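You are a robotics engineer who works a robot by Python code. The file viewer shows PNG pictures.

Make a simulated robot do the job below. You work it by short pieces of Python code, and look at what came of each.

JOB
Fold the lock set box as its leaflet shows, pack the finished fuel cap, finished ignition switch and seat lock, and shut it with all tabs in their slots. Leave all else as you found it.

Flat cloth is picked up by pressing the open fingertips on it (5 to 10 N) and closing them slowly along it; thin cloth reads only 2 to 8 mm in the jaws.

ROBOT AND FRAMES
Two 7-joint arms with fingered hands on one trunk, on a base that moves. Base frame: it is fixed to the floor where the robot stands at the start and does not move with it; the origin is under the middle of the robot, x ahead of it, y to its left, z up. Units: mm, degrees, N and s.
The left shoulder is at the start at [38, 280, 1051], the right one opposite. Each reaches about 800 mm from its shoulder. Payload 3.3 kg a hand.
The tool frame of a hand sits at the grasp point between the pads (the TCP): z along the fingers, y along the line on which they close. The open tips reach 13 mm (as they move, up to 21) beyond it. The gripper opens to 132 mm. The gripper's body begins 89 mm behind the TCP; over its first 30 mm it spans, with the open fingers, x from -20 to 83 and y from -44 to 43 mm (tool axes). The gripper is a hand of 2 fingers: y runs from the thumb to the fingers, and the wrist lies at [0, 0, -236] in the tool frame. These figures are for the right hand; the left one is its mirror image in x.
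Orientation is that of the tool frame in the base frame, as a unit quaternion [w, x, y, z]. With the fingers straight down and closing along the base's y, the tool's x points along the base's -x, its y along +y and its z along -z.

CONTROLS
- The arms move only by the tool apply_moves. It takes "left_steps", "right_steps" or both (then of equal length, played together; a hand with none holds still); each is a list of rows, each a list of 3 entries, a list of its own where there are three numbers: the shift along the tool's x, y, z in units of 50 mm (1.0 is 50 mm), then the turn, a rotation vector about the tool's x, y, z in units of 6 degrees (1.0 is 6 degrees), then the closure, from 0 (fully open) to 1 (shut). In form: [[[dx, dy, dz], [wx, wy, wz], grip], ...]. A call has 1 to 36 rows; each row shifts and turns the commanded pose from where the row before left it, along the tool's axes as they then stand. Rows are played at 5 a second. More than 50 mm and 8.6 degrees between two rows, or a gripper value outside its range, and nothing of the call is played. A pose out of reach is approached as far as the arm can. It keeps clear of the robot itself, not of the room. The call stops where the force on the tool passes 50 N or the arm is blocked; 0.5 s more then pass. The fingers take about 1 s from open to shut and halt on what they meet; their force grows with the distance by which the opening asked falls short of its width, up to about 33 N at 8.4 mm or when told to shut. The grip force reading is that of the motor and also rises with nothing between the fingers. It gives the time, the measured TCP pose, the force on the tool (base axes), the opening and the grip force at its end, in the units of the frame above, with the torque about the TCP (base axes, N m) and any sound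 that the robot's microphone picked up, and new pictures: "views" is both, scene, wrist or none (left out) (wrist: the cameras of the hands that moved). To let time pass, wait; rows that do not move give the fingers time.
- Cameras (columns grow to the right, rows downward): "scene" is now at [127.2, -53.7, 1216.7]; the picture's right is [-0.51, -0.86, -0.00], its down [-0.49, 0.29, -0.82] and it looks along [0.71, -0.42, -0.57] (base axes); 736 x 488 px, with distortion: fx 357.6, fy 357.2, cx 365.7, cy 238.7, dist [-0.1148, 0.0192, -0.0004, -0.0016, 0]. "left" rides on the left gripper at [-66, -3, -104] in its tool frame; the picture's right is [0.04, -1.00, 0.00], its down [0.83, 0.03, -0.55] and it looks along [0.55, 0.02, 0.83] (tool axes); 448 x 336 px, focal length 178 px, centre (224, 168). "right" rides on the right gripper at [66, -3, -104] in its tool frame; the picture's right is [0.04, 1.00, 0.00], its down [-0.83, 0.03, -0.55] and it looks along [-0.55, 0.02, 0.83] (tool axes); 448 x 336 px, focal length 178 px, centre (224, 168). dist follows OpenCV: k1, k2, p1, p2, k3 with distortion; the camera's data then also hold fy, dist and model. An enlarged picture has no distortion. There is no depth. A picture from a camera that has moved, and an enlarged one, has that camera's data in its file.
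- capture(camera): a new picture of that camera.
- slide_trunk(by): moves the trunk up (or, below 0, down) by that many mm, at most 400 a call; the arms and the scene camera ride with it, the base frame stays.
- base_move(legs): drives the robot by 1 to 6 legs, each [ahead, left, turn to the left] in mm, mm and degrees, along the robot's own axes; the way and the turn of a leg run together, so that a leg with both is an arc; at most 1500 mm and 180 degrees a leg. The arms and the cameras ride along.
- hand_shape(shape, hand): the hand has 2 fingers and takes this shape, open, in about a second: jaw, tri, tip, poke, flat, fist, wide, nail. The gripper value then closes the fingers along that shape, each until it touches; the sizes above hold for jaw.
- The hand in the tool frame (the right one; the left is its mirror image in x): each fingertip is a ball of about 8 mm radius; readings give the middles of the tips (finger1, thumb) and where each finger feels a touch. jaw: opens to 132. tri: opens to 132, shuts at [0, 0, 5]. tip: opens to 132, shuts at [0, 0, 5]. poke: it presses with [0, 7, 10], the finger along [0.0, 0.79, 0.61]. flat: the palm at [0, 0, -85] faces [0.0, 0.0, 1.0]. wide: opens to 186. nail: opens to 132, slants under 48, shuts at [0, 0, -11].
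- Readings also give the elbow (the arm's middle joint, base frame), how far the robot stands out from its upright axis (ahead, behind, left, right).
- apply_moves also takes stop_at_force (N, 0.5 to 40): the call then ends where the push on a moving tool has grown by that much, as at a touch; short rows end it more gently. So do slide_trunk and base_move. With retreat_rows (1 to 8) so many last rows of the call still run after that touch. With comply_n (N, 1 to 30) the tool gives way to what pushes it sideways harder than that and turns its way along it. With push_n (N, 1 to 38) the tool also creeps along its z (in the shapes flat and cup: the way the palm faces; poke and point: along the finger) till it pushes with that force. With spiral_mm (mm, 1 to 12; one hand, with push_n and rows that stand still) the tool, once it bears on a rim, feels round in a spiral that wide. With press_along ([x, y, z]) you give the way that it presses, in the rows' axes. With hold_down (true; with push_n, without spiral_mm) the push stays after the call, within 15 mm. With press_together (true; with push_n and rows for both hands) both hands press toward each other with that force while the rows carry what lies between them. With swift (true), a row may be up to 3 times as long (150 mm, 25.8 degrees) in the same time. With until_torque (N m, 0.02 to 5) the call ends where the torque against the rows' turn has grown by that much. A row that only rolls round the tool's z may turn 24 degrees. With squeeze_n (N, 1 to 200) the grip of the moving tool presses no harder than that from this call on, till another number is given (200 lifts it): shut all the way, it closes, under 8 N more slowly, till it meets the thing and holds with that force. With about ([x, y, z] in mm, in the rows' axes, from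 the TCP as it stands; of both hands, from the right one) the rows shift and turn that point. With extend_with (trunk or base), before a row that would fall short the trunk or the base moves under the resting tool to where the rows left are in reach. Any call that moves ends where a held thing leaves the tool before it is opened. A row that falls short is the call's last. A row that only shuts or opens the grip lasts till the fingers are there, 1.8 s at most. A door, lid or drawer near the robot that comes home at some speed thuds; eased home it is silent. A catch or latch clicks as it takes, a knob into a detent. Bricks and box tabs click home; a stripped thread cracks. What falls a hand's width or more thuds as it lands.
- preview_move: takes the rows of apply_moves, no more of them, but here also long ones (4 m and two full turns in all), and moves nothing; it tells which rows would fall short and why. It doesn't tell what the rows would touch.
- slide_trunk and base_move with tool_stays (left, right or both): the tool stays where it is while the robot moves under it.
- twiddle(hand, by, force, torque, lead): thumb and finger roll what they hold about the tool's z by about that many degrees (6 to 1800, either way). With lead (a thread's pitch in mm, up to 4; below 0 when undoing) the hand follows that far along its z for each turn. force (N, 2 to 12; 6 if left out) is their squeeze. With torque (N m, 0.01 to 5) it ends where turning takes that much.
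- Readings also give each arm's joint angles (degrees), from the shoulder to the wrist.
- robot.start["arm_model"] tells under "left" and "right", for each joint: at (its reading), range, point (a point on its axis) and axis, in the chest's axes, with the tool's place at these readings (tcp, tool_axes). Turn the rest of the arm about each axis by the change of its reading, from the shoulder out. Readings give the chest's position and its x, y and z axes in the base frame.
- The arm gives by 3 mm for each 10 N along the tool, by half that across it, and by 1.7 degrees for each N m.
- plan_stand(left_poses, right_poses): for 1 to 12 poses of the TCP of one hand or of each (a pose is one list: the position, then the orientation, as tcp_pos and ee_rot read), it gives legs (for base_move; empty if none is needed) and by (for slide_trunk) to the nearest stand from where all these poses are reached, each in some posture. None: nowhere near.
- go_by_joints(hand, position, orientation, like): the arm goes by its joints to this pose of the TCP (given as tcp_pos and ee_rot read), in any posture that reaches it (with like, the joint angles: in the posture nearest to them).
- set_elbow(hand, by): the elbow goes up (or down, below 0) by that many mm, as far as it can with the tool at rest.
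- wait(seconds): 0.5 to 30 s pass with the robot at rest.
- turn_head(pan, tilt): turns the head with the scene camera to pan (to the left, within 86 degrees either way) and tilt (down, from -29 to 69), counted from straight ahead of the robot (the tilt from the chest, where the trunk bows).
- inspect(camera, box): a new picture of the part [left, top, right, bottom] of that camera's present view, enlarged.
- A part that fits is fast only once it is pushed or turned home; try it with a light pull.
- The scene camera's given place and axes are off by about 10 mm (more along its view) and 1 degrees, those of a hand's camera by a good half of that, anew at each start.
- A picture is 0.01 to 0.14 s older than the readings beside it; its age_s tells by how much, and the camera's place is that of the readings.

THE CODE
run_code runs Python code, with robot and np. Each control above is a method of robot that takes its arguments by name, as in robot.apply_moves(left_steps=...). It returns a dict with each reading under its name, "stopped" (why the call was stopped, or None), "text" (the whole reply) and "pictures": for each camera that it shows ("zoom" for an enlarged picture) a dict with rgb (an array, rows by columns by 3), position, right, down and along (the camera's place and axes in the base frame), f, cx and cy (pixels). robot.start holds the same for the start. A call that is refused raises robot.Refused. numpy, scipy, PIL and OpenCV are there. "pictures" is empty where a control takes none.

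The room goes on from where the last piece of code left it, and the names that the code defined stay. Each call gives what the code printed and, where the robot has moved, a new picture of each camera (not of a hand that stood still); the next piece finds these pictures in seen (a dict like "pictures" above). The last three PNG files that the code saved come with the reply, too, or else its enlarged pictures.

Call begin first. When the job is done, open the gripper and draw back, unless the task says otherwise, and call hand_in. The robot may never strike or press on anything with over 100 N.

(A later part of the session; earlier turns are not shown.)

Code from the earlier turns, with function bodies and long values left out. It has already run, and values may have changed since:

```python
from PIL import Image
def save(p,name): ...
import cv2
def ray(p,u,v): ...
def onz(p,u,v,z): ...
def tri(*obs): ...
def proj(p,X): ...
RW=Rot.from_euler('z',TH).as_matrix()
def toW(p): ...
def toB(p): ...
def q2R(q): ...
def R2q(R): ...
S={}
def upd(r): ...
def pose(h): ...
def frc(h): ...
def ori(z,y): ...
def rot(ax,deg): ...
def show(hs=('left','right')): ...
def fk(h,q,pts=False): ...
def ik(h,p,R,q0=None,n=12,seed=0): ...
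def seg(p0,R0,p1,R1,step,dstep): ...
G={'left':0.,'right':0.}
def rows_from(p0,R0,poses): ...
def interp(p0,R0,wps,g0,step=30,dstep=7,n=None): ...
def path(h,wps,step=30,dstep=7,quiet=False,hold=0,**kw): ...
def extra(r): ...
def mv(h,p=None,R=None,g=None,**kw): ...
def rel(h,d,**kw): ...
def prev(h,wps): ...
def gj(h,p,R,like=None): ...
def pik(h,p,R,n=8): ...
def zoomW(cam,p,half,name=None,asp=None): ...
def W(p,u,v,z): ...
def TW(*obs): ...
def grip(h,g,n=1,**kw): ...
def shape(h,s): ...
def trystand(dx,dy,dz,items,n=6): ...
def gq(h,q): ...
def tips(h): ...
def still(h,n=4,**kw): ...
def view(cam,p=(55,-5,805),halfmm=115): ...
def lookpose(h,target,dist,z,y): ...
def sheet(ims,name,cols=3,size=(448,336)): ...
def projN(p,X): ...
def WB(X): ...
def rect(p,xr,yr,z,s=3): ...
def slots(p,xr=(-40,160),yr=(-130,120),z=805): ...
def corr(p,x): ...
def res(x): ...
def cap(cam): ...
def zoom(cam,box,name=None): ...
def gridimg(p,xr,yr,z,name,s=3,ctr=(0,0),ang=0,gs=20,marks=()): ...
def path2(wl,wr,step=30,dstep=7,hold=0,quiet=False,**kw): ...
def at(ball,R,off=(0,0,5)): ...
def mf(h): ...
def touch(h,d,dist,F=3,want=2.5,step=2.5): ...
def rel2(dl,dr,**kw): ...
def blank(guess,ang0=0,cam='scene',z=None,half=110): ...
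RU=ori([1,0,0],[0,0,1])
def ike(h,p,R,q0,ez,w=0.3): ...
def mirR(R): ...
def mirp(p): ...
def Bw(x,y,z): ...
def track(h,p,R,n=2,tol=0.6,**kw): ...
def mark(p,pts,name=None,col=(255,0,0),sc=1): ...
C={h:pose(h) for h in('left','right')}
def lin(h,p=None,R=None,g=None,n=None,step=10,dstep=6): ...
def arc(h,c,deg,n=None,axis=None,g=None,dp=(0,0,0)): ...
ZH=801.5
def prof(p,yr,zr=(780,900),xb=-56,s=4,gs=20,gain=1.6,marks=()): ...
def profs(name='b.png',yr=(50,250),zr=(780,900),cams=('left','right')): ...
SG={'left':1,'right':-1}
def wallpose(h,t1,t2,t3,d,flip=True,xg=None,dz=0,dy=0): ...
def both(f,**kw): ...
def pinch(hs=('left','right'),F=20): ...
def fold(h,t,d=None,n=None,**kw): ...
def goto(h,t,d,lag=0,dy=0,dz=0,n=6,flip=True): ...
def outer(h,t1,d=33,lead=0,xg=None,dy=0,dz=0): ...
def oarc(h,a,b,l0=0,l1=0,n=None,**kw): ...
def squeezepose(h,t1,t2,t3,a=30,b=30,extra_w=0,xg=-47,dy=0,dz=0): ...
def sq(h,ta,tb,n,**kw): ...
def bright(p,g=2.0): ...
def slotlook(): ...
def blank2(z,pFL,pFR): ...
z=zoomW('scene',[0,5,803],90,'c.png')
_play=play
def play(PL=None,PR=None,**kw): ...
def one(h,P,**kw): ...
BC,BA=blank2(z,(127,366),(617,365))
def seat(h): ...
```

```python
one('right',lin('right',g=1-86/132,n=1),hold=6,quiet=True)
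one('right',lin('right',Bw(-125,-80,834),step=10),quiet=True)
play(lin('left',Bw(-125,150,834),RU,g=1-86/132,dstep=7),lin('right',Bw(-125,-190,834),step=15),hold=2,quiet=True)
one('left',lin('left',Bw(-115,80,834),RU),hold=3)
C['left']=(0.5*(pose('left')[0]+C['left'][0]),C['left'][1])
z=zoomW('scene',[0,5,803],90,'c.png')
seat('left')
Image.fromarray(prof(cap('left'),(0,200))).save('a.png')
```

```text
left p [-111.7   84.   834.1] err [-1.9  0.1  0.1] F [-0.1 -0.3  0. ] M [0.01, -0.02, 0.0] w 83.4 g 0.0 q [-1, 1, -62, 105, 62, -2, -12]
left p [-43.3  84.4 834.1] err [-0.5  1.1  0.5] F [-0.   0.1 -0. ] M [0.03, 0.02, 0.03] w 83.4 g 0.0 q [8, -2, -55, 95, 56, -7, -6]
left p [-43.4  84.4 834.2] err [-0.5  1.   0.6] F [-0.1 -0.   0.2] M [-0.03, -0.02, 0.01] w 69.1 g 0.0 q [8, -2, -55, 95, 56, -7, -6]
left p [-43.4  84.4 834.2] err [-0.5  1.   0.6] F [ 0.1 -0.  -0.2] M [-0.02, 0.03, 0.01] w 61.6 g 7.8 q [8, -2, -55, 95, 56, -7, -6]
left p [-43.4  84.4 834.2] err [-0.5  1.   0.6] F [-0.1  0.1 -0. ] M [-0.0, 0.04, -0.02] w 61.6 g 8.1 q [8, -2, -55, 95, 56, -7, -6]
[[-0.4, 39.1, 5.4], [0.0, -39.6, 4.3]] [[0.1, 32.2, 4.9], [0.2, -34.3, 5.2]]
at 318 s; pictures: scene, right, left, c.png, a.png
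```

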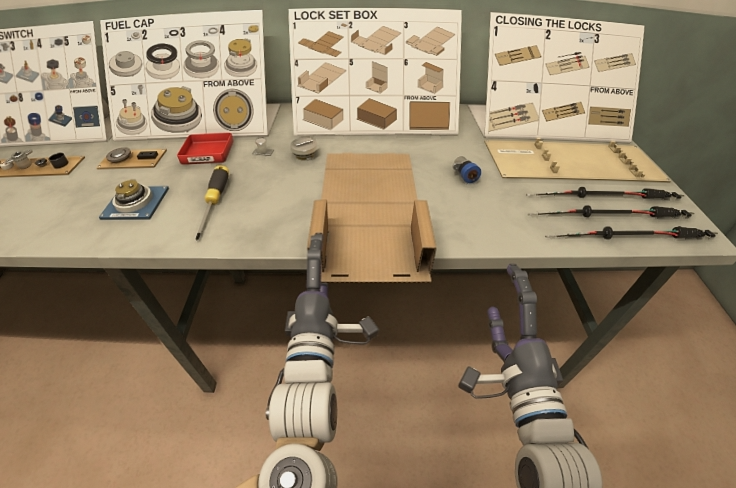

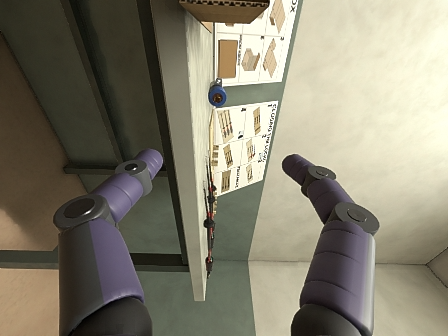

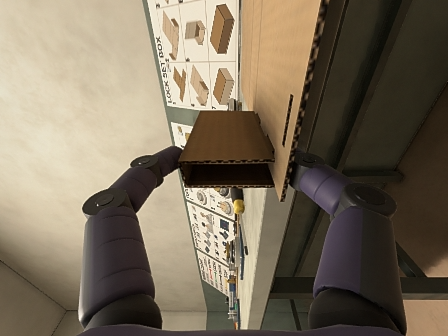

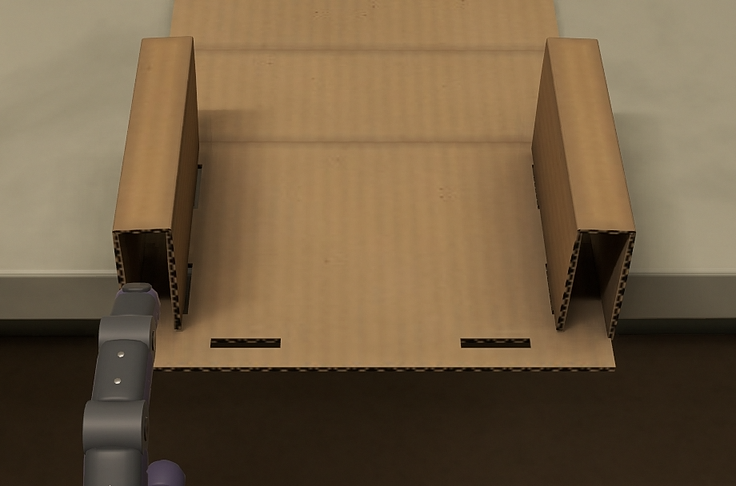

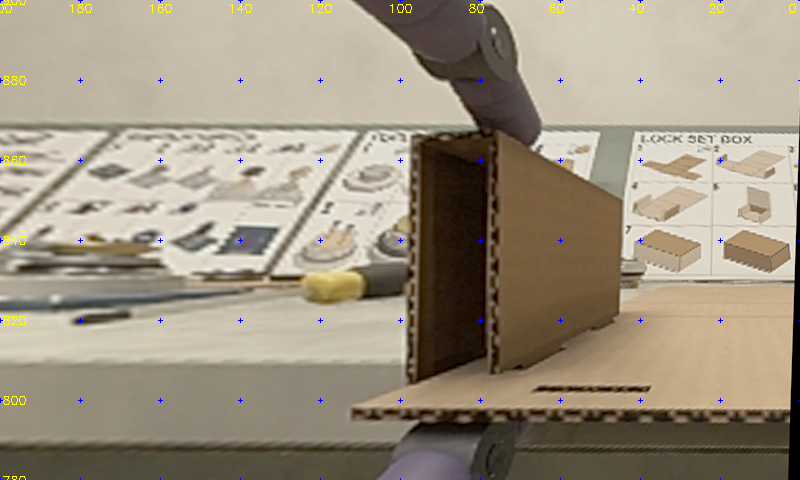

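```python
one('left',lin('left',g=1-86/132,n=1),hold=6,quiet=True)
one('left',lin('left',Bw(-140,90,840),step=10),quiet=True)
one('left',lin('left',Bw(-140,130,860),rot([1,0,0],90)@RU,g=1-45/132,dstep=7),quiet=True)
one('right',lin('right',Bw(-140,-130,860),rot([1,0,0],-90)@RU,g=1-45/132,dstep=7),quiet=True)
show()
GX,GZ=-40.,50.
def traypose(h,phi,pitch,dz=0,dx=0):
    s=SG[h];c=np.array([59+dx,s*87.,ZH+dz]);p=c+rot([0,1,0],phi)@np.array([GX-59,0,GZ])
    R=rot([0,0,1],BA)@rot([0,1,0],pitch)@rot([1,0,0],s*90)@RU
    return Bw(p[0],p[1],p[2])-R@np.array([0,0,5.]),R
c0=S['chest position']
for dx,dz in[(80,0),(110,0),(80,80)]:
    S['chest position']=(np.array(c0)+RW@np.array([dx,0,dz])).tolist();q=np.array(S['left_joint angles']);print(dx,dz)
    for phi,pt in[(0,10),(30,20),(60,38),(91,55)]:
        p,R=traypose('left',phi,pt);e,mg,q=ik('left',p,R,q0=q,n=1)[0];print('  ',phi,p,round(e),round(mg),q.round(),fk('left',q,True)[2][3])
S['chest position']=c0
```

```text
left p [-135.7  133.6  858.2] z [1.0, -0.0, 0.0] y [-0.0, -1.0, 0.0] F [ 0.3  0.2 -0.1] w 45.8 g 0.0 q [-1, 12, -67, 120, 68, -7, -106]
right p [-132.7 -126.3  860.9] z [1.0, 0.0, -0.01] y [-0.0, 1.0, 0.0] F [-0.  -0.9 -0.8] w 45.7 g 0.1 q [-5, 8, -62, 121, 63, -6, -109]
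80 0
   0 [-39.8  91.4 852.4] 0 17 [  -6.   -6.  -56.  119.   60.  -16. -121.] [-460.8  224.7  819.5]
   30 [ -1.4  91.7 896. ] 0 2 [   6.  -21.  -49.  123.   74.  -35. -147.] [-398.6  153.8  842.7]
   60 [ 53.9  92.2 915.3] 38 0 [  27.  -23.  -36.  109.   84.  -56. -152.] [-302.7  149.8  875.7]
   91 [112.9  92.6 903.7] 0 12 [  55.   -6.  -37.   85.   22. -103.  -74.] [-190.6  230.9  944.1]
110 0
   0 [-39.8  91.4 852.4] 0 17 [ -12.   -6.  -58.  123.   59.  -12. -124.] [-462.6  225.7  824.5]
   30 [ -1.4  91.7 896. ] 0 0 [  -2.  -23.  -53.  128.   74.  -30. -151.] [-403.7  146.1  844.7]
   60 [ 53.9  92.2 915.3] 46 0 [  19.  -23.  -40.  118.   84.  -51. -155.] [-306.8  148.2  860.7]
   91 [112.9  92.6 903.7] 0 7 [  53.   -3.  -41.   94.   23. -108.  -71.] [-165.7  245.   933.3]
80 80
   0 [-39.8  91.4 852.4] 0 22 [  -6.   -1.  -55.  103.   56.   -8. -102.] [-461.2  248.6  896. ]
   30 [ -1.4  91.7 896. ] 0 15 [   3.   -8.  -52.  112.   64.  -31. -119.] [-412.2  216.2  900.1]
   60 [ 53.9  92.2 915.3] 1 0 [  24.  -23.  -37.  101.   84.  -54. -147.] [-313.5  149.5  950.2]
   91 [112.9  92.6 903.7] 0 19 [ 45.  -4. -32.  83.  -7. -92. -50.] [-218.   241.8  987.1]
at 329 s; pictures: scene, right, left
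```

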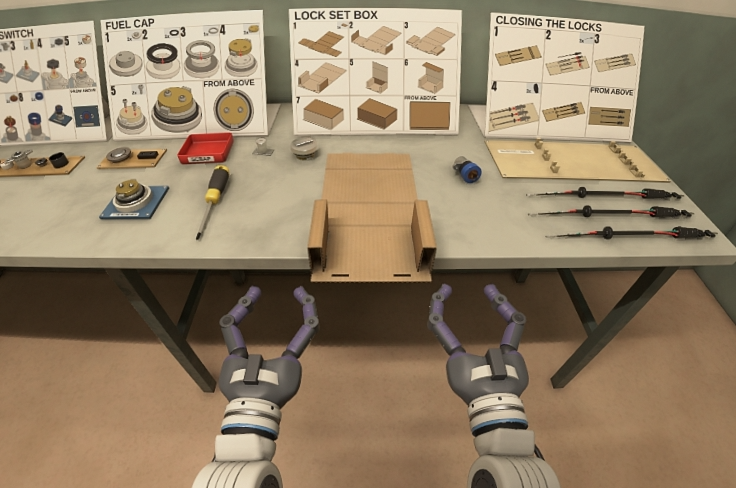

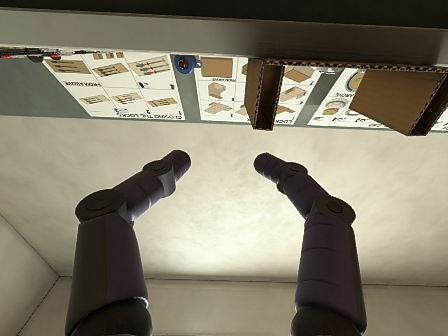

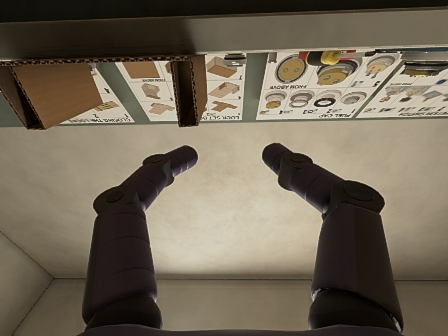

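```python
both(lambda h:lin(h,[-130,5+SG[h]*230,880],step=25),quiet=True)
for h in('left','right'):
    q=np.array(S[h+'_joint angles'])
    for p,z,y,ez in [([-60,235,925],[1,-0.1,0],[0,-1,0.3],870),([-20,240,950],[1,-0.2,-0.1],[0,-1,0.3],940),([-10,240,965],[0.9,-0.25,-0.3],[0,-1,0.2],1030),([-20,250,965],[0.8,-0.2,-0.55],[0,-1,0.1],1130),([-40,200,950],[0.7,-0.1,-0.7],[0,-1,0],1160)]:
        p=np.array(p,float);R=ori(z,y)
        if h=='right':p,R=mirp(p),mirR(R)
        q,e=ike(h,p,R,q,ez,1)
        gj(h,p,R,like=q);q=np.array(S[h+'_joint angles'])
c0=S['chest position']
for dx,dz in[(80,0),(110,0),(110,60)]:
    S['chest position']=(np.array(c0)+RW@np.array([dx,0,dz])).tolist();q=np.array(S['left_joint angles']);print(dx,dz)
    for phi,pt in[(0,45),(30,50),(60,55),(91,60)]:
        p,R=traypose('left',phi,pt);e,mg,q=ik('left',p,R,q0=q,n=1)[0];print('  ',phi,p,round(e),round(mg),q.round(),fk('left',q,True)[2][3])
S['chest position']=c0
```

```text
left p [-60.5 235.1 925.3] z [0.99, -0.1, -0.0] y [-0.1, -0.95, 0.29] F [-0.3  0.1  0.4] w 45.8 g 0.0 q [12, 38, -53, 132, 53, -32, -67]
left p [-18.1 239.2 950.6] z [0.98, -0.19, -0.09] y [-0.16, -0.94, 0.31] F [ 0.2  0.6 -0.8] w 45.8 g 0.1 q [31, 52, -58, 130, 35, -45, -36]
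left p [-10.  240.6 964.4] z [0.92, -0.26, -0.3] y [-0.18, -0.95, 0.26] F [ 0.  -0.7 -0.2] w 45.8 g 0.0 q [59, 62, -60, 130, -22, -50, 18]
left p [-19.7 248.8 964.1] z [0.81, -0.2, -0.55] y [-0.12, -0.98, 0.18] F [-0.3 -0.6 -0.3] w 45.8 g 0.0 q [98, 57, -83, 127, -61, -36, 58]
left p [-40.6 199.5 949.2] z [0.7, -0.1, -0.71] y [-0.07, -0.99, 0.07] F [ 0.9 -0.6 -0.1] w 45.8 g 0.1 q [114, 36, -97, 124, -76, -28, 84]
right p [ -59.6 -225.8  924.5] z [1.0, 0.1, -0.0] y [-0.09, 0.95, 0.29] F [-0.4 -0.9 -0.3] w 45.7 g 0.1 q [16, 38, -60, 132, 61, -32, -71]
right p [ -20. -230.  951.] z [0.98, 0.2, -0.1] y [-0.16, 0.94, 0.31] F [-0.1 -0.  -0.1] w 45.4 g 0.2 q [33, 51, -62, 131, 40, -47, -40]
right p [ -10.6 -230.4  964.9] z [0.92, 0.26, -0.3] y [-0.18, 0.95, 0.26] F [ 0.5 -0.7  0.4] w 45.4 g 0.1 q [60, 60, -61, 131, -23, -53, 19]
right p [ -19.2 -239.5  964.1] z [0.81, 0.2, -0.56] y [-0.12, 0.98, 0.19] F [ 0.2 -0.3  0.5] w 45.4 g 0.0 q [102, 55, -87, 128, -63, -38, 63]
right p [ -39.1 -191.   949.8] z [0.71, 0.1, -0.7] y [-0.07, 0.99, 0.07] F [-0.4 -0.4  0.1] w 45.4 g 0.1 q [115, 34, -98, 124, -77, -28, 87]
80 0
   0 [-38.5  91.4 855. ] 0 9 [ 123.  -14. -124.  124.  -73.  -29.  138.] [-178.4  187.9 1229.9]
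   30 [  0.1  91.7 898.1] 0 17 [ 127.   -2. -118.  115.  -67.  -18.  116.] [-177.   247.1 1254.9]
   60 [ 55.   92.2 916.3] 0 19 [ 123.    3. -116.   97.  -65.   -8.   94.] [-167.5  270.  1241.5]
   91 [113.3  92.6 903.9] 0 19 [ 115.   -0. -114.   71.  -65.   -1.   73.] [-151.5  254.4 1202.2]
110 0
   0 [-38.5  91.4 855. ] 0 3 [ 126.  -20. -123.  130.  -75.  -27.  150.] [-164.8  159.7 1236.8]
   30 [  0.1  91.7 898.1] 0 16 [ 130.   -5. -118.  122.  -68.  -17.  125.] [-158.1  231.8 1268.3]
   60 [ 55.   92.2 916.3] 0 19 [ 127.    2. -116.  105.  -65.   -8.  102.] [-145.8  267.6 1256.2]
   91 [113.3  92.6 903.9] 0 19 [ 118.    2. -115.   82.  -65.   -2.   82.] [-127.   264.6 1218.7]
110 60
   0 [-38.5  91.4 855. ] 0 0 [ 111.  -23. -130.  123.  -80.  -36.  152.] [-143.5  148.7 1229.3]
   30 [  0.1  91.7 898.1] 0 14 [ 119.   -8. -123.  119.  -70.  -27.  127.] [-132.4  217.6 1274.7]
   60 [ 55.   92.2 916.3] 0 18 [ 116.    1. -118.  104.  -66.  -18.  102.] [-123.   263.3 1268.3]
   91 [113.3  92.6 903.9] 0 19 [ 108.    2. -113.   81.  -65.  -11.   79.] [-111.3  267.5 1229.9]
at 345 s; pictures: scene, right, left
```

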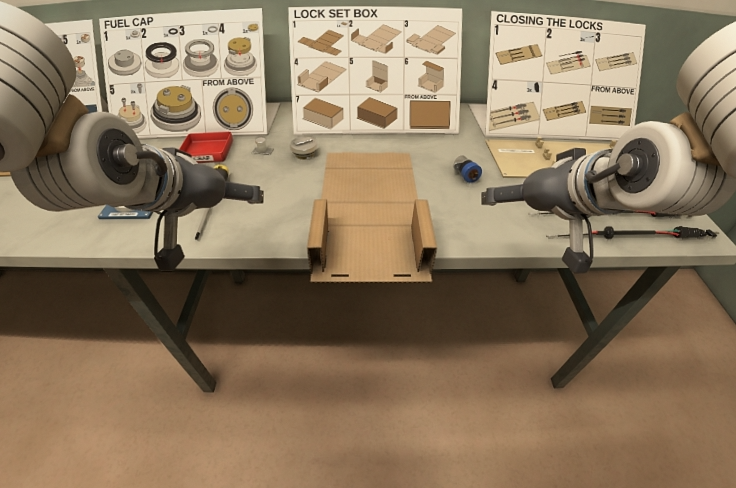

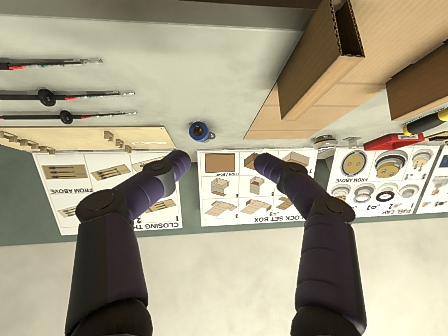

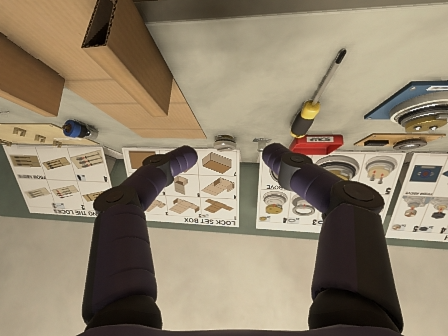

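```python
upd(robot.base_move(legs=[[60,0,0]]));print(toW(S['chest position']))
C={h:pose(h) for h in C}
z=zoomW('scene',[0,5,803],90,'c.png')
```

```text
[-461.7   -1.1 1106.2]
at 347 s; pictures: scene, right, left, c.png
```

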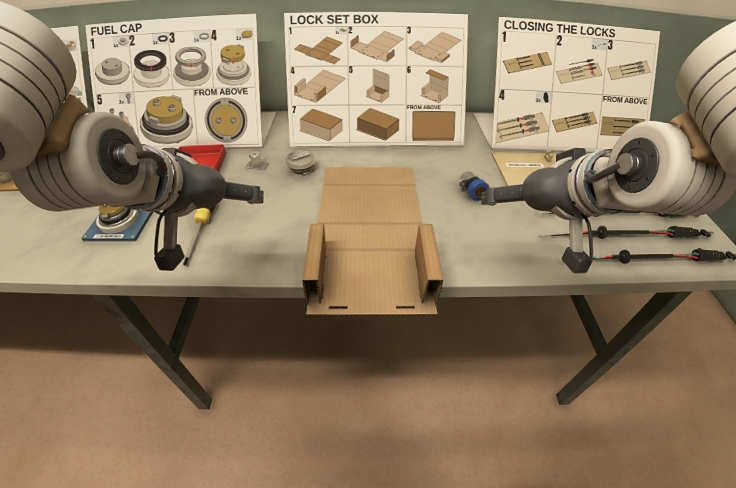

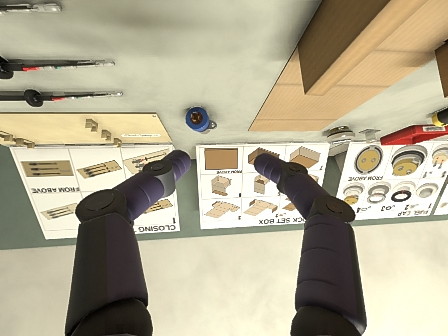

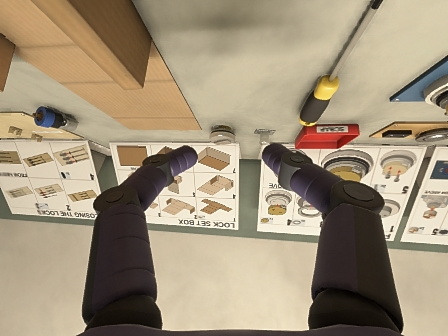

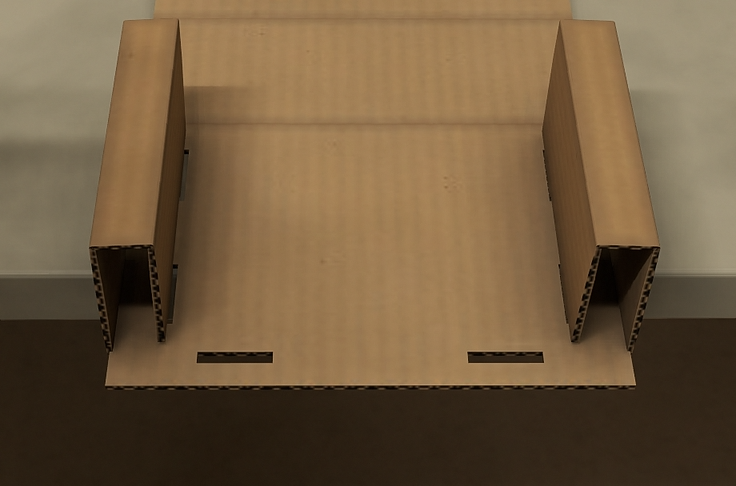

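```python
BC,BA=blank2(z,(105,385),(636,385))
GZ=49.
def up(pR,d): return pR[0]+np.array(d,float),pR[1]
both(lambda h:lin(h,*up(traypose(h,0,45),[0,0,50]),step=20),hold=3)
for h in C: C[h]=(pose(h)[0],C[h][1])
both(lambda h:lin(h,*traypose(h,0,45),step=8),hold=3)
both(lambda h:lin(h,g=1-28/132,n=1),hold=5)
keep=dict(C)
for i in range(2):
    both(lambda h:lin(h,g=1-12/132,n=1),hold=5,squeeze_n=10);C.update(keep)
print(tips('left'),tips('right'))
```

```text
front edge 192.95669357469365 [5.2 4.6] 0.2580237865229915
left p [-38.8  91.8 904.8] err [-0.1  0.4  0.8] F [-0.2 -0.1 -0. ] M [-0.02, -0.01, 0.01] w 45.8 g 0.1 q [129, -6, -118, 124, -73, -22, 129]
right p [-38.3 -83.2 903.5] err [-0.3 -0.6 -0.5] F [ 0.1 -0.2 -0.1] M [-0.0, -0.02, -0.01] w 45.4 g 0.2 q [129, -8, -118, 123, -72, -22, 129]
left p [-38.2  91.6 855.7] err [0.5 0.2 1.7] F [-0.2  0.1 -0.1] M [-0.02, 0.03, -0.01] w 45.8 g 0.0 q [122, -11, -124, 121, -72, -29, 132]
right p [-37.4 -82.4 853.8] err [ 0.6  0.2 -0.2] F [-0.1  0.   0. ] M [0.01, -0.03, 0.02] w 45.4 g 0.1 q [122, -12, -124, 120, -71, -29, 132]
left p [-38.2  91.5 855.4] err [0.5 0.  1.4] F [-0.2 -0.1  0. ] M [0.02, -0.0, -0.02] w 27.5 g 0.2 q [122, -11, -124, 121, -72, -29, 132]
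right p [-37.2 -82.4 853.7] err [ 0.7  0.1 -0.3] F [-0.1 -0.  -0. ] M [0.02, 0.01, -0.02] w 28.1 g 0.0 q [122, -12, -124, 120, -71, -29, 132]
left p [-38.1  91.5 855.4] err [0.6 0.1 1.4] F [ 0.2 -0.4  0. ] M [0.01, -0.02, 0.05] w 19.7 g 9.9 q [122, -11, -124, 121, -72, -29, 132]
right p [-37.2 -82.4 853.6] err [ 0.7  0.1 -0.4] F [-0.1  0.3 -0.1] M [-0.03, -0.05, -0.03] w 20.3 g 10.2 q [122, -12, -124, 120, -71, -29, 132]
left p [-38.1  91.5 855.4] err [0.6 0.1 1.4] F [-0.1 -0.4  0.1] M [0.0, -0.01, 0.0] w 19.7 g 10.5 q [122, -11, -124, 121, -72, -29, 132]
right p [-37.2 -82.4 853.6] err [ 0.7  0.1 -0.4] F [-0.1  0.1  0.1] M [-0.01, 0.01, -0.01] w 20.3 g 9.8 q [122, -12, -124, 120, -71, -29, 132]
[array([-34.2,  73.9, 851.4]), array([-35. , 108.7, 852.6])] [array([-33.9, -64.3, 850.1]), array([-34.4, -99.3, 850. ])]
at 357 s; pictures: scene, right, left
```

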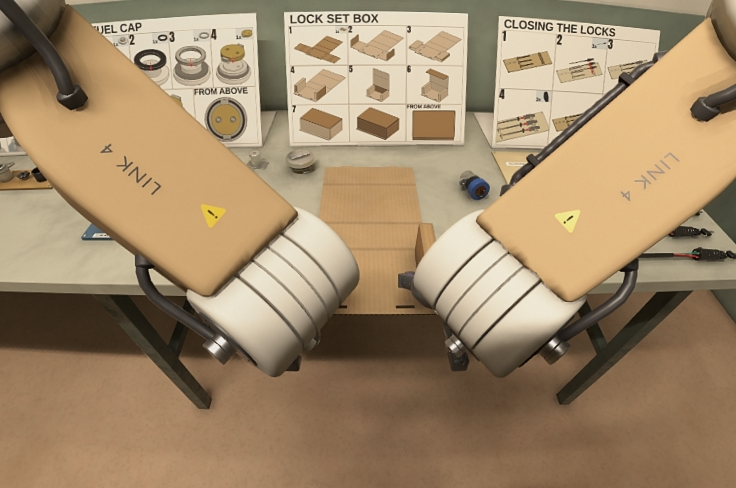

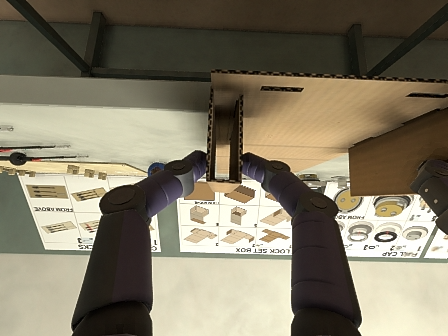

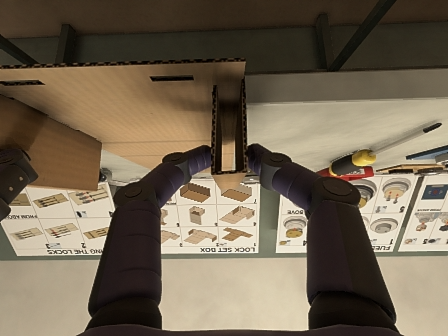

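```python
def sideR(al,sg=1):
    a=np.radians(al);return rot([0,0,1],BA)@ori([0,1,0],sg*np.array([-np.sin(a),0,np.cos(a)]))
c0=S['chest position'];print(toW(c0))
for dx in(0,50):
  S['chest position']=(np.array(c0)+RW@np.array([dx,0,0])).tolist()
  for sg in(1,-1):
    print(dx,sg)
    o=ik('right',np.array([150,-90,1030.]),sideR(55,sg),n=5)
    for e,mg,q in o[:2]:
        s=''
        for p,al in[([150,-90,1030],55),([64,-90,1016],90),([70,-90,1000],170),([60,-90,975],225)]:
            e,mg,q=ik('right',np.array(p,float),sideR(al,sg),q0=q,n=1)[0];s+=f' e{e:.0f} m{mg:.0f} {q.round().astype(int).tolist()}'
        print('  ',s,fk('right',q,True)[2][3])
S['chest position']=c0
```

```text
[-460.8   -1.5 1103.4]
0 1
    e24 m10 [86, 10, -90, 12, 0, 83, 28] e0 m50 [81, 31, -75, 53, -32, 65, -34] e0 m47 [82, 31, -88, 53, -5, 68, -95] e0 m40 [81, 28, -107, 48, 39, 66, -119] [-181.3 -391.7 1036. ]
    e34 m0 [90, -1, 87, 11, 39, -94, 172] e0 m3 [90, 1, 73, 5, 71, -108, 106] e0 m6 [88, 0, 73, 9, 64, -109, 31] e0 m5 [85, 0, 73, 7, 68, -109, -30] [-153.7 -307.4 1069.8]
0 -1
    e24 m10 [86, -1, 90, 12, 0, -96, 28] e0 m1 [77, 2, 105, 3, -71, -106, 54] e0 m5 [76, 0, 105, 7, -64, -107, -34] e0 m3 [73, 1, 106, 5, -67, -107, -89] [-173.7 -312.3  994. ]
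    e24 m10 [86, 10, -90, 12, 0, 83, -152] e0 m26 [84, 25, -113, 41, 58, 65, -144] e72 m0 [80, 5, -79, 2, 84, 107, -172] e243 m0 [91, 8, -88, 11, 84, 115, -172] [-150.9 -290.6 1092.4]
50 1
    e0 m33 [86, 22, -88, 35, -6, 77, 22] e0 m51 [72, 41, -64, 76, -33, 53, -31] e0 m59 [77, 41, -80, 75, -13, 56, -101] e0 m37 [85, 41, -108, 75, 25, 55, -135] [-158.7 -449.1 1059.3]
    e2 m0 [90, -1, 81, 12, 40, -104, 172] e33 m0 [89, 1, 66, 2, 77, -115, 99] e25 m0 [88, 1, 66, 2, 78, -115, 16] e28 m0 [84, 1, 66, 2, 78, -115, -42] [-103.9 -308.3 1069.4]
50 -1
    e0 m27 [84, 19, -95, 29, 25, 79, -132] e0 m9 [96, 38, -125, 74, 46, 50, -163] e67 m0 [77, 9, -70, 13, 84, 115, -172] e239 m0 [88, 14, -83, 24, 84, 115, -172] [-104.1 -319.8 1081.5]
    e0 m9 [89, -3, 81, 16, 35, -106, -3] e33 m0 [89, 1, 66, 2, 77, -115, -81] e25 m0 [88, 1, 66, 2, 78, -115, -164] e53 m0 [81, 3, 82, 2, 25, -109, -172] [-109.8 -324.2 1045. ]
at 357 s; pictures: none, as the robot has not moved
```

```python
E=np.array([-14.,0,800.])
def seesaw(al,p):  # p: W point of the box when flat -> tilted about the table edge
    return E+rot([0,1,0],-al)@(np.array(p,float)-E)
c0=S['chest position']
for dx,dy in[(50,-60),(70,-80)]:
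    S['chest position']=(np.array(c0)+RW@np.array([dx,dy,0])).tolist();print(dx,dy)
    for pt in(45,60):
        q=np.array(S['left_joint angles']);s=''
        for al in(0,30,55):
            R=traypose('left',0,pt)[1];p=seesaw(al,Bw(-40,87,850.5))-R[:,2]*5
            e,mg,q=ik('left',p,R,q0=q,n=1)[0];s+=f' e{e:.0f} m{mg:.0f} {q.round().astype(int).tolist()}'
        print(' L',pt,s)
    q=np.array([80,30,-80,50,-10,65,10.]);s=''
    for p,al in[(seesaw(55,Bw(165,-140,801.5)),55),(seesaw(55,Bw(165,-88,801.5)),55),([130,-83,885],55),([64,-83,907],90),([100,-83,1000],80),([70,-83,975],215)]:
        e,mg,q=ik('right',np.array(p,float),sideR(al),q0=q,n=1)[0];s+=f' e{e:.0f} m{mg:.0f} {q.round().astype(int).tolist()}'
    print(' R',s)
S['chest position']=c0
```

```text
50 -60
 L 45  e0 m3 [128, -15, -131, 141, -72, -35, 153] e1 m0 [124, -23, -132, 144, -78, -37, 168] e5 m0 [117, -23, -133, 143, -84, -39, 171]
 L 60  e0 m12 [126, 7, -121, 132, -65, -18, 120] e0 m8 [125, 3, -123, 136, -65, -22, 128] e0 m7 [122, 0, -125, 137, -66, -26, 132]
 R  e0 m51 [72, 31, -71, 58, -33, 60, -6] e0 m48 [71, 25, -70, 59, -32, 54, -5] e3 m12 [71, 5, -90, 14, 0, 80, 12] e0 m50 [64, 27, -68, 63, -32, 51, -45] e0 m49 [76, 26, -69, 60, -32, 53, -24] e0 m43 [83, 32, -103, 73, 17, 49, -129]
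70 -80
 L 45  e11 m0 [136, -23, -138, 144, -58, -36, 156] e20 m0 [124, -23, -132, 144, -77, -33, 167] e20 m0 [116, -23, -133, 144, -84, -36, 172]
 L 60  e0 m5 [129, 9, -123, 139, -64, -20, 125] e0 m1 [128, 2, -125, 143, -64, -25, 134] e0 m0 [124, -2, -128, 144, -65, -30, 139]
 R  e0 m51 [68, 33, -67, 68, -33, 52, -5] e0 m49 [67, 26, -66, 67, -31, 47, -4] e0 m33 [70, 13, -87, 35, -9, 68, 4] e0 m51 [60, 28, -66, 71, -31, 45, -44] e0 m50 [73, 27, -66, 69, -31, 46, -23] e0 m39 [83, 33, -102, 80, 14, 43, -133]
at 357 s; pictures: none, as the robot has not moved
```

```python
both(lambda h:lin(h,g=1-45/132,n=1),hold=6,quiet=True)
both(lambda h:lin(h,C[h][0]+[0,0,70],step=15),quiet=True)
play(lin('left',[-60,160,940],traypose('left',0,62)[1],step=20),lin('right',[-30,-190,960],step=20),quiet=True)
upd(robot.base_move(legs=[[50,-60,0]]));print(toW(S['chest position']))
C={h:pose(h) for h in C}
print(tips('right'))
q=np.array(S['right_joint angles'])
for p,R,ez in[([40,-190,980],ori([0.6,0.6,-0.45],[-0.4,0.7,0.5]),1120),([70,-190,980],ori([0.3,0.9,-0.2],[-0.7,0.3,0.6]),1060),([85,-180,960],sideR(55),1020)]:
    q,e=ike('right',np.array(p,float),R,q,ez,1);print(q.round(),round(e,1))
    gj('right',np.array(p,float),R,like=q)
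C={h:pose(h) for h in C}
z=zoomW('scene',[0,5,803],110,'c.png')
```

```text
[-409.9  -63.3 1105.3]
[array([  25.4, -221.4,  955.8]), array([  25.5, -282.1,  956.6])]
[ 98.  58. -89. 131. -35. -21.  53.] 0.0
right p [  39.4 -188.9  980.4] z [0.62, 0.63, -0.47] y [-0.39, 0.77, 0.51] F [ 0.2 -0.8  0.5] w 45.8 g 0.0 q [96, 58, -86, 131, -36, -22, 54]
[ 77.  57. -79. 100. -17.  26.  22.] 0.0
right p [  69.3 -189.4  981.5] z [0.3, 0.93, -0.21] y [-0.71, 0.37, 0.6] F [0.5 0.8 0.2] w 45.8 g 0.0 q [77, 57, -79, 100, -17, 26, 22]
[ 72.  35. -70.  57. -40.  65. -11.] 0.1
right p [  84.7 -179.4  960. ] z [-0.0, 1.0, 0.0] y [-0.82, -0.0, 0.58] F [0.7 0.2 1.1] w 45.8 g 0.0 q [72, 36, -69, 60, -39, 63, -10]
at 369 s; pictures: scene, right, left, c.png
```

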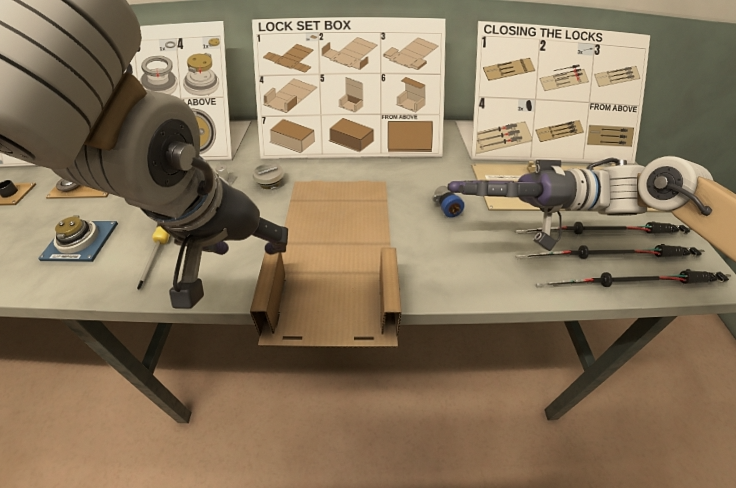

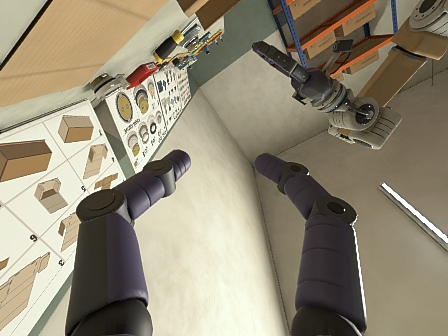

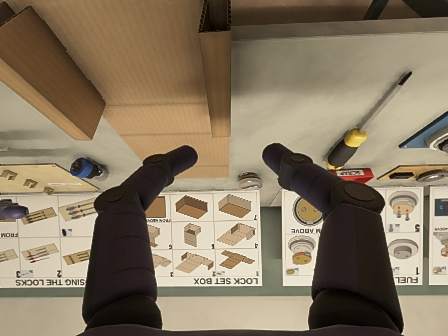

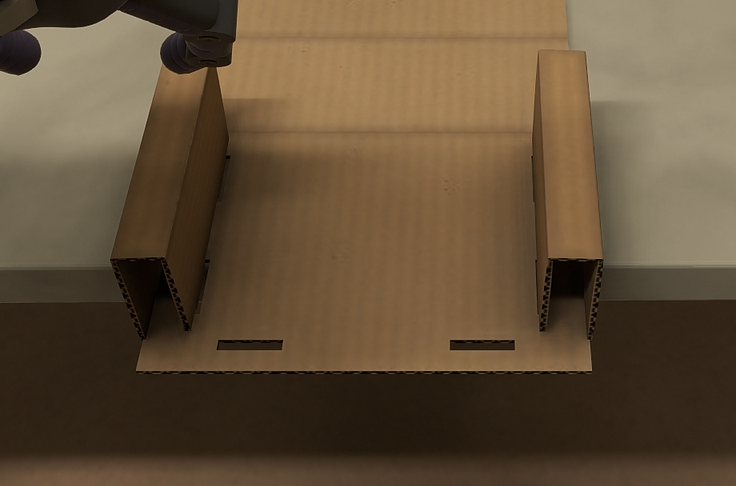

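```python
BC,BA=blank2(z,(136,371),(592,371))
GX=-41.
one('left',lin('left',*up(traypose('left',0,62),[0,0,45]),step=20),hold=3)
C['left']=(pose('left')[0],C['left'][1])
one('left',lin('left',*traypose('left',0,62),step=8),hold=3)
one('left',lin('left',g=1-28/132,n=1),hold=5)
keep=dict(C)
for i in range(2):
    one('left',lin('left',g=1-10/132,n=1),hold=5,squeeze_n=14);C.update(keep)
RLg=C['left'][1];G0=C['left'][0]+RLg[:,2]*5
def sspath(a,b,n): return [(seesaw(a+(b-a)*i/n,G0)-RLg[:,2]*5,RLg,G['left']) for i in range(1,n+1)]
one('left',sspath(0,25,10),hold=3)
```

```text
front edge 192.74057754677327 [4.2 5.1] 0.19120975364007567
left p [-38.2  89.7 899.6] err [ 1.3 -2.2 -0.3] F [-0.1 -0.3 -0.1] M [-0.02, -0.01, 0.04] w 45.6 g 0.0 q [134, 11, -117, 133, -63, -7, 117]
left p [-40.4  91.9 855.2] err [-0.9 -0.   0.3] F [-0.1 -0.  -0.2] M [-0.0, 0.01, 0.01] w 45.6 g 0.1 q [128, 8, -122, 133, -62, -16, 119]
left p [-40.4  91.9 855.3] err [-0.9 -0.   0.4] F [-0.  -0.2 -0.1] M [-0.03, 0.01, 0.02] w 27.5 g 0.1 q [128, 8, -122, 133, -62, -16, 119]
left p [-40.4  91.9 855.2] err [-0.9 -0.   0.3] F [ 0.1  0.1 -0.1] M [0.01, 0.0, 0.0] w 19.0 g 13.9 q [128, 8, -122, 133, -62, -16, 119]
left p [-40.4  91.9 855.2] err [-0.9 -0.   0.3] F [ 0.1 -0.  -0.1] M [-0.01, 0.02, -0.02] w 19.0 g 14.2 q [128, 8, -122, 133, -62, -16, 119]
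left p [-59.6  93.6 841.7] err [-1.   1.6  1.3] F [-0.6  0.   3. ] M [-0.01, -0.07, -0.01] w 19.4 g 14.2 q [126, 5, -122, 137, -64, -19, 126]
at 381 s; pictures: scene, left
```

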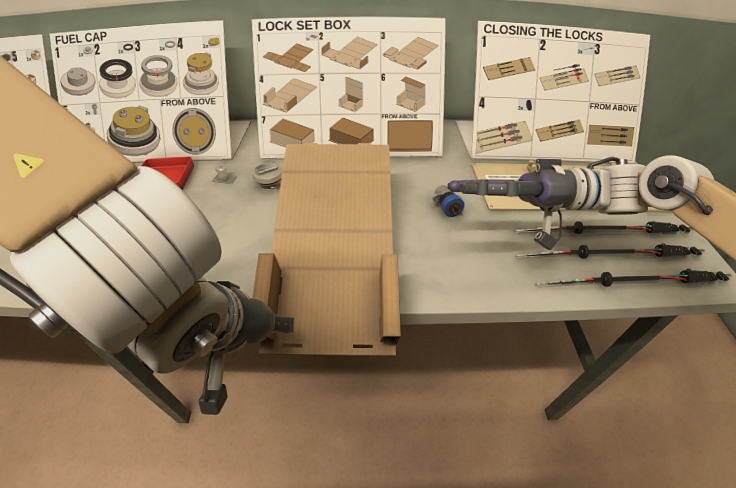

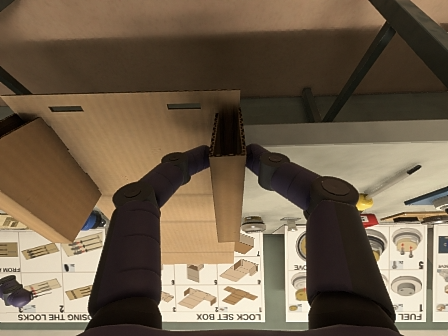

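```python
one('left',sspath(25,55,12),hold=3)
def profx(p,xr,zr,y,s=3,gs=20,gain=1.3,marks=()):
    xs=np.arange(xr[0],xr[1],1/s);zs=np.arange(zr[1],zr[0],-1/s);Zg,X=np.meshgrid(zs,xs,indexing='ij')
    P=np.stack([X,np.full_like(X,y),Zg],-1);uv=projN(p,WB(P)).astype(np.float32)
    front=((WB(P)-p['position'])@p['along'])>10;uv[~front]=-10
    im=cv2.remap(np.asarray(p['rgb']).astype(np.uint8),uv[...,0],uv[...,1],cv2.INTER_CUBIC)
    im=np.ascontiguousarray((255*(im/255.)**(1/gain)).astype(np.uint8))
    for gz in range(int(np.ceil(zr[0]/gs))*gs,int(zr[1])+1,gs):
        v=int(round((zr[1]-gz)*s));cv2.putText(im,str(gz),(2,v+4),0,0.4,(255,255,0),1)
        for gx in range(int(np.ceil(xr[0]/gs))*gs,int(xr[1])+1,gs): cv2.drawMarker(im,(int(round((gx-xr[0])*s)),v),(0,0,255),cv2.MARKER_CROSS,5,1)
    for gx in range(int(np.ceil(xr[0]/gs))*gs,int(xr[1])+1,gs): cv2.putText(im,str(gx),(int((gx-xr[0])*s)-12,12),0,0.4,(255,255,0),1)
    for x_,z_ in marks: cv2.drawMarker(im,(int(round((x_-xr[0])*s)),int(round((zr[1]-z_)*s))),(255,0,0),cv2.MARKER_TILTED_CROSS,7,1)
    return im
def px(name,cam='right',y=-92,xr=(-100,260),zr=(760,1080),**kw): Image.fromarray(profx(cap(cam),xr,zr,y,**kw)).save(name)
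px('a.png')
zs=zoomW('scene',[70,0,900],150,'b.png')
```

```text
left p [-71.8  91.8 815.4] err [-0.8 -0.1  0.9] F [-2.6  0.9  1.9] M [-0.0, -0.03, -0.02] w 19.5 g 14.1 q [122, 2, -125, 137, -65, -25, 130]
at 384 s; pictures: scene, left, a.png, b.png
```

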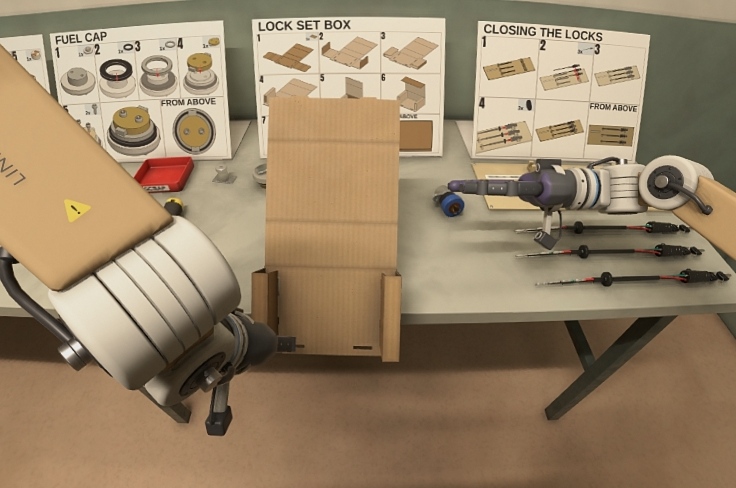

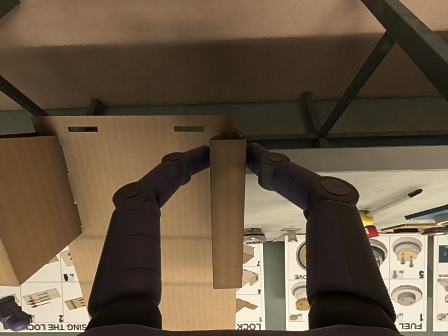

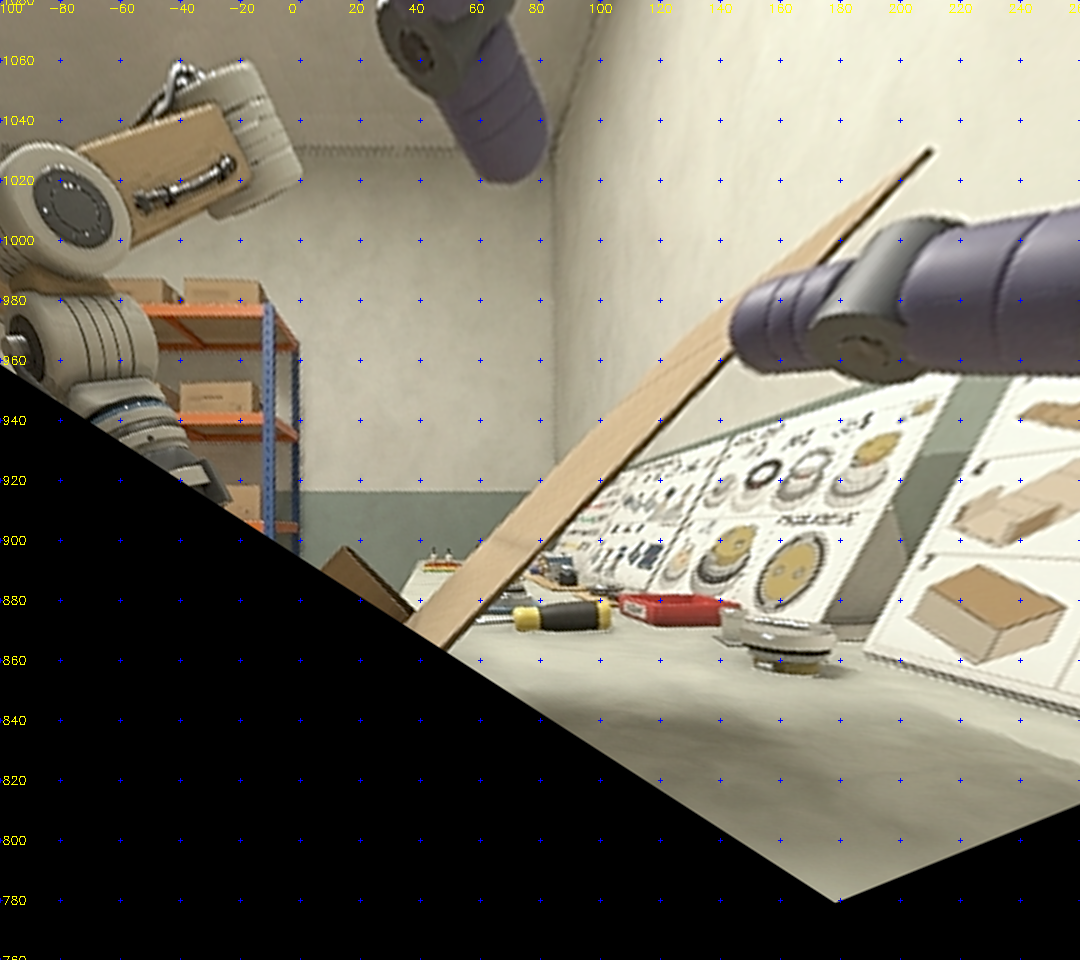

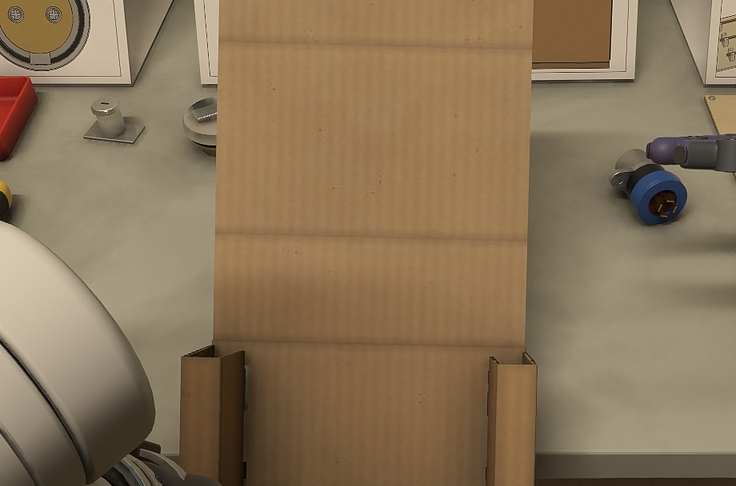

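```python
cr=cap('right');o=toW(cr['position']);A=np.array([48,-92,864.]);B=np.array([210,-92,1030.]);n=np.cross(A-o,B-o)
def onplane(p,u,v,o,n):
    a,d=ray(p,u,v);a=toW(a);d=RW.T@d;return a+d*((o-a)@n)/(d@n)
P=[onplane(zs,u,v,o,n) for u,v in[(526,347),(527,240),(532,49)]];print(P,np.linalg.norm(P[1]-P[0]),np.linalg.norm(P[2]-P[1]))
print(seesaw(46,Bw(59,-96.5,801.5)))
```

```text
[array([ 32.9, -93.2, 848.7]), array([ 79.4, -93.5, 896.4]), array([161.6, -95.9, 981.2])] 66.59806340499284 118.1738715376231
[ 38.8 -91.2 856.8]
at 384 s; pictures: none, as the robot has not moved
```

```python
u=(P[2]-P[1])/np.linalg.norm(P[2]-P[1]);PP=P[1]+45*u
one('right',lin('right',PP+[0,-40,0],sideR(46),g=0.78,step=12),hold=4)
C['right']=(0.5*(pose('right')[0]+C['right'][0]),C['right'][1])
one('right',lin('right',PP+[0,6.5,0],sideR(46),step=8),hold=3)
px('a.png',y=-94)
pinch(('right',),F=30)
show('left')
```

```text
right p [ 111.7 -135.1  928.4] err [ 1.  -0.7 -0.3] F [-0.  -0.4 -0.1] M [-0.03, 0.0, -0.01] w 28.0 g 0.0 q [74, 23, -76, 41, -37, 68, -4]
right p [110.3 -88.1 929.7] err [-0.4 -0.2  1. ] F [-0.  -0.1 -0.1] M [0.02, 0.01, 0.0] w 28.0 g 0.0 q [73, 19, -73, 43, -36, 62, -4]
right pinch 0.5 29.9 [[0.6, 4.6, 4.1], [-0.1, 1.0, 2.5]] [-0.   0.2 -0.1]
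left p [-71.8  91.7 815.3] z [0.47, 0.0, -0.88] y [0.01, -1.0, -0.0] F [-2.3 -0.   1.2] w 18.3 g 13.6 q [122, 1, -125, 137, -65, -25, 130]
at 390 s; pictures: scene, right, a.png
```

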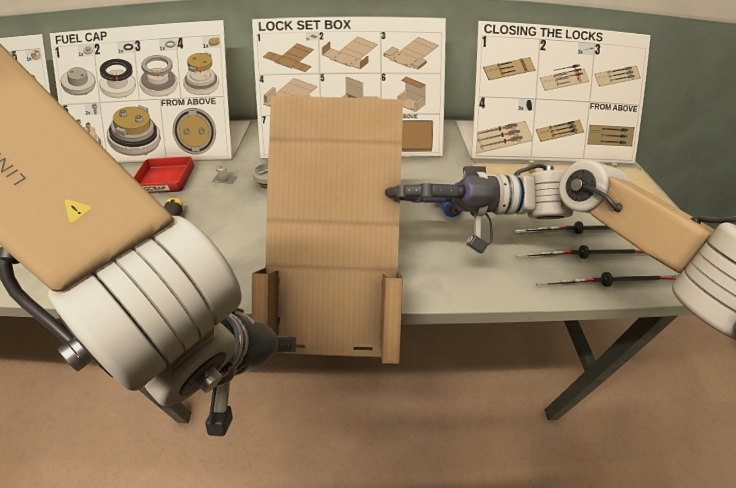

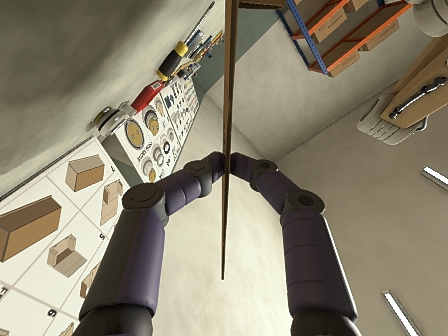

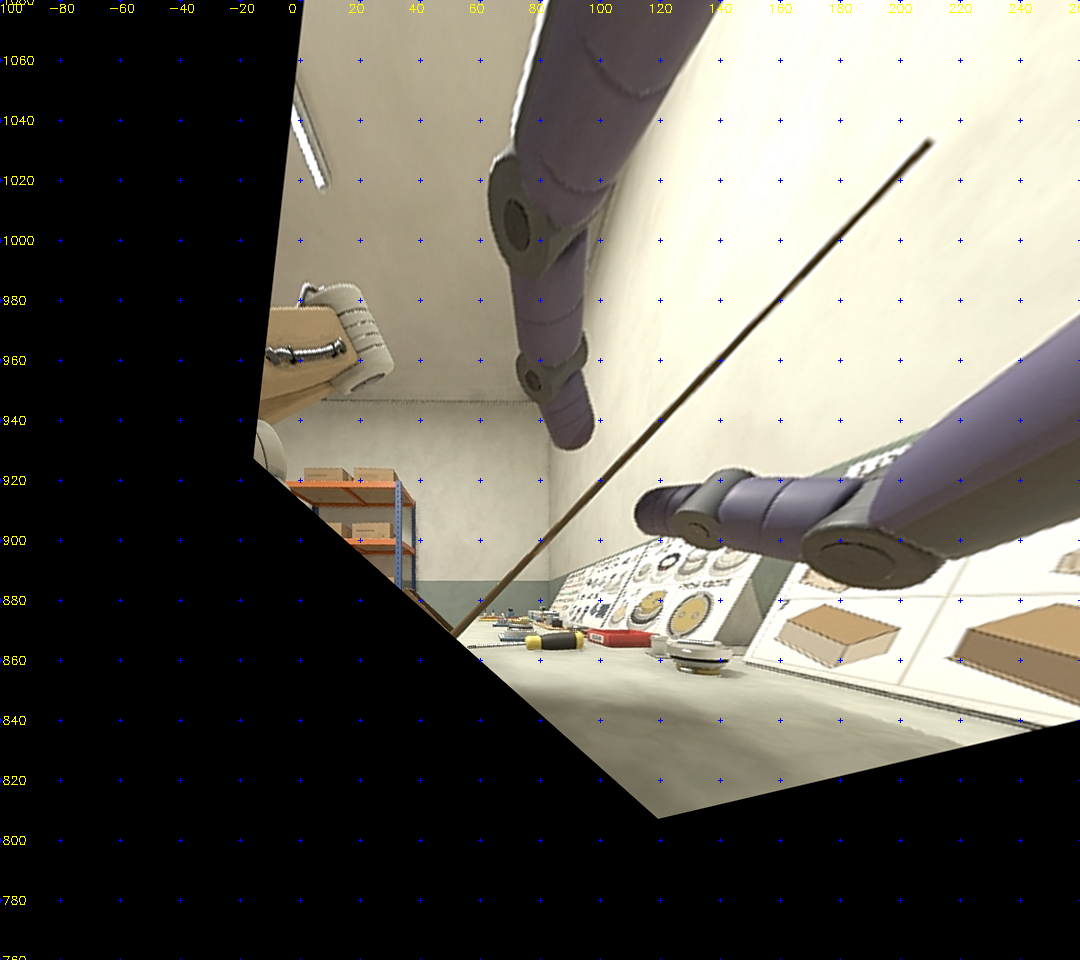

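```python
b1=np.array([33.,849.]);Gc=C['left'][0]+RLg[:,2]*5
def r2(deg): a=np.radians(deg);return np.array([[np.cos(a),-np.sin(a)],[np.sin(a),np.cos(a)]])
gv=r2(-46.7)@(Gc[[0,2]]-b1);pv=r2(-46)@(C['right'][0][[0,2]]-b1);print(gv,pv)
yL=Gc[1];yR=C['right'][0][1];CH=np.array([33.,849.,46.7,46.,0,0])
def chain(t,n,**kw):
    global CH
    PL=[];PR=[];t=np.array(t,float)
    for i in range(1,n+1):
        s=CH+(t-CH)*i/n;g=s[:2]+r2(s[2])@gv;p=s[:2]+r2(s[3])@pv
        PL.append((np.array([g[0],yL,g[1]])-RLg[:,2]*5,RLg,G['left']));PR.append((np.array([p[0],yR+s[5],p[1]]),sideR(s[3]+s[4]),G['right']))
    CH=t;return play(PL,PR,hold=3,**kw)
chain([46,846,33,58,8,1.5],10)
px('a.png',y=-94)
```

```text
[-98.   47.2] [111.3  -0.5]
left p [-67.2  95.1 836.2] err [-2.9  3.2 -0.4] F [-4.9  4.9 -0.1] M [0.1, 0.03, 0.0] w 17.3 g 13.8 q [125, 4, -122, 138, -65, -20, 128]
right p [108.1 -89.1 942.1] err [ 2.7 -2.8  2. ] F [ 4.3 -5.1  3.5] M [0.03, 0.09, -0.01] w 0.8 g 29.3 q [73, 22, -74, 51, -29, 59, -16]
at 393 s; pictures: scene, right, left, a.png
```

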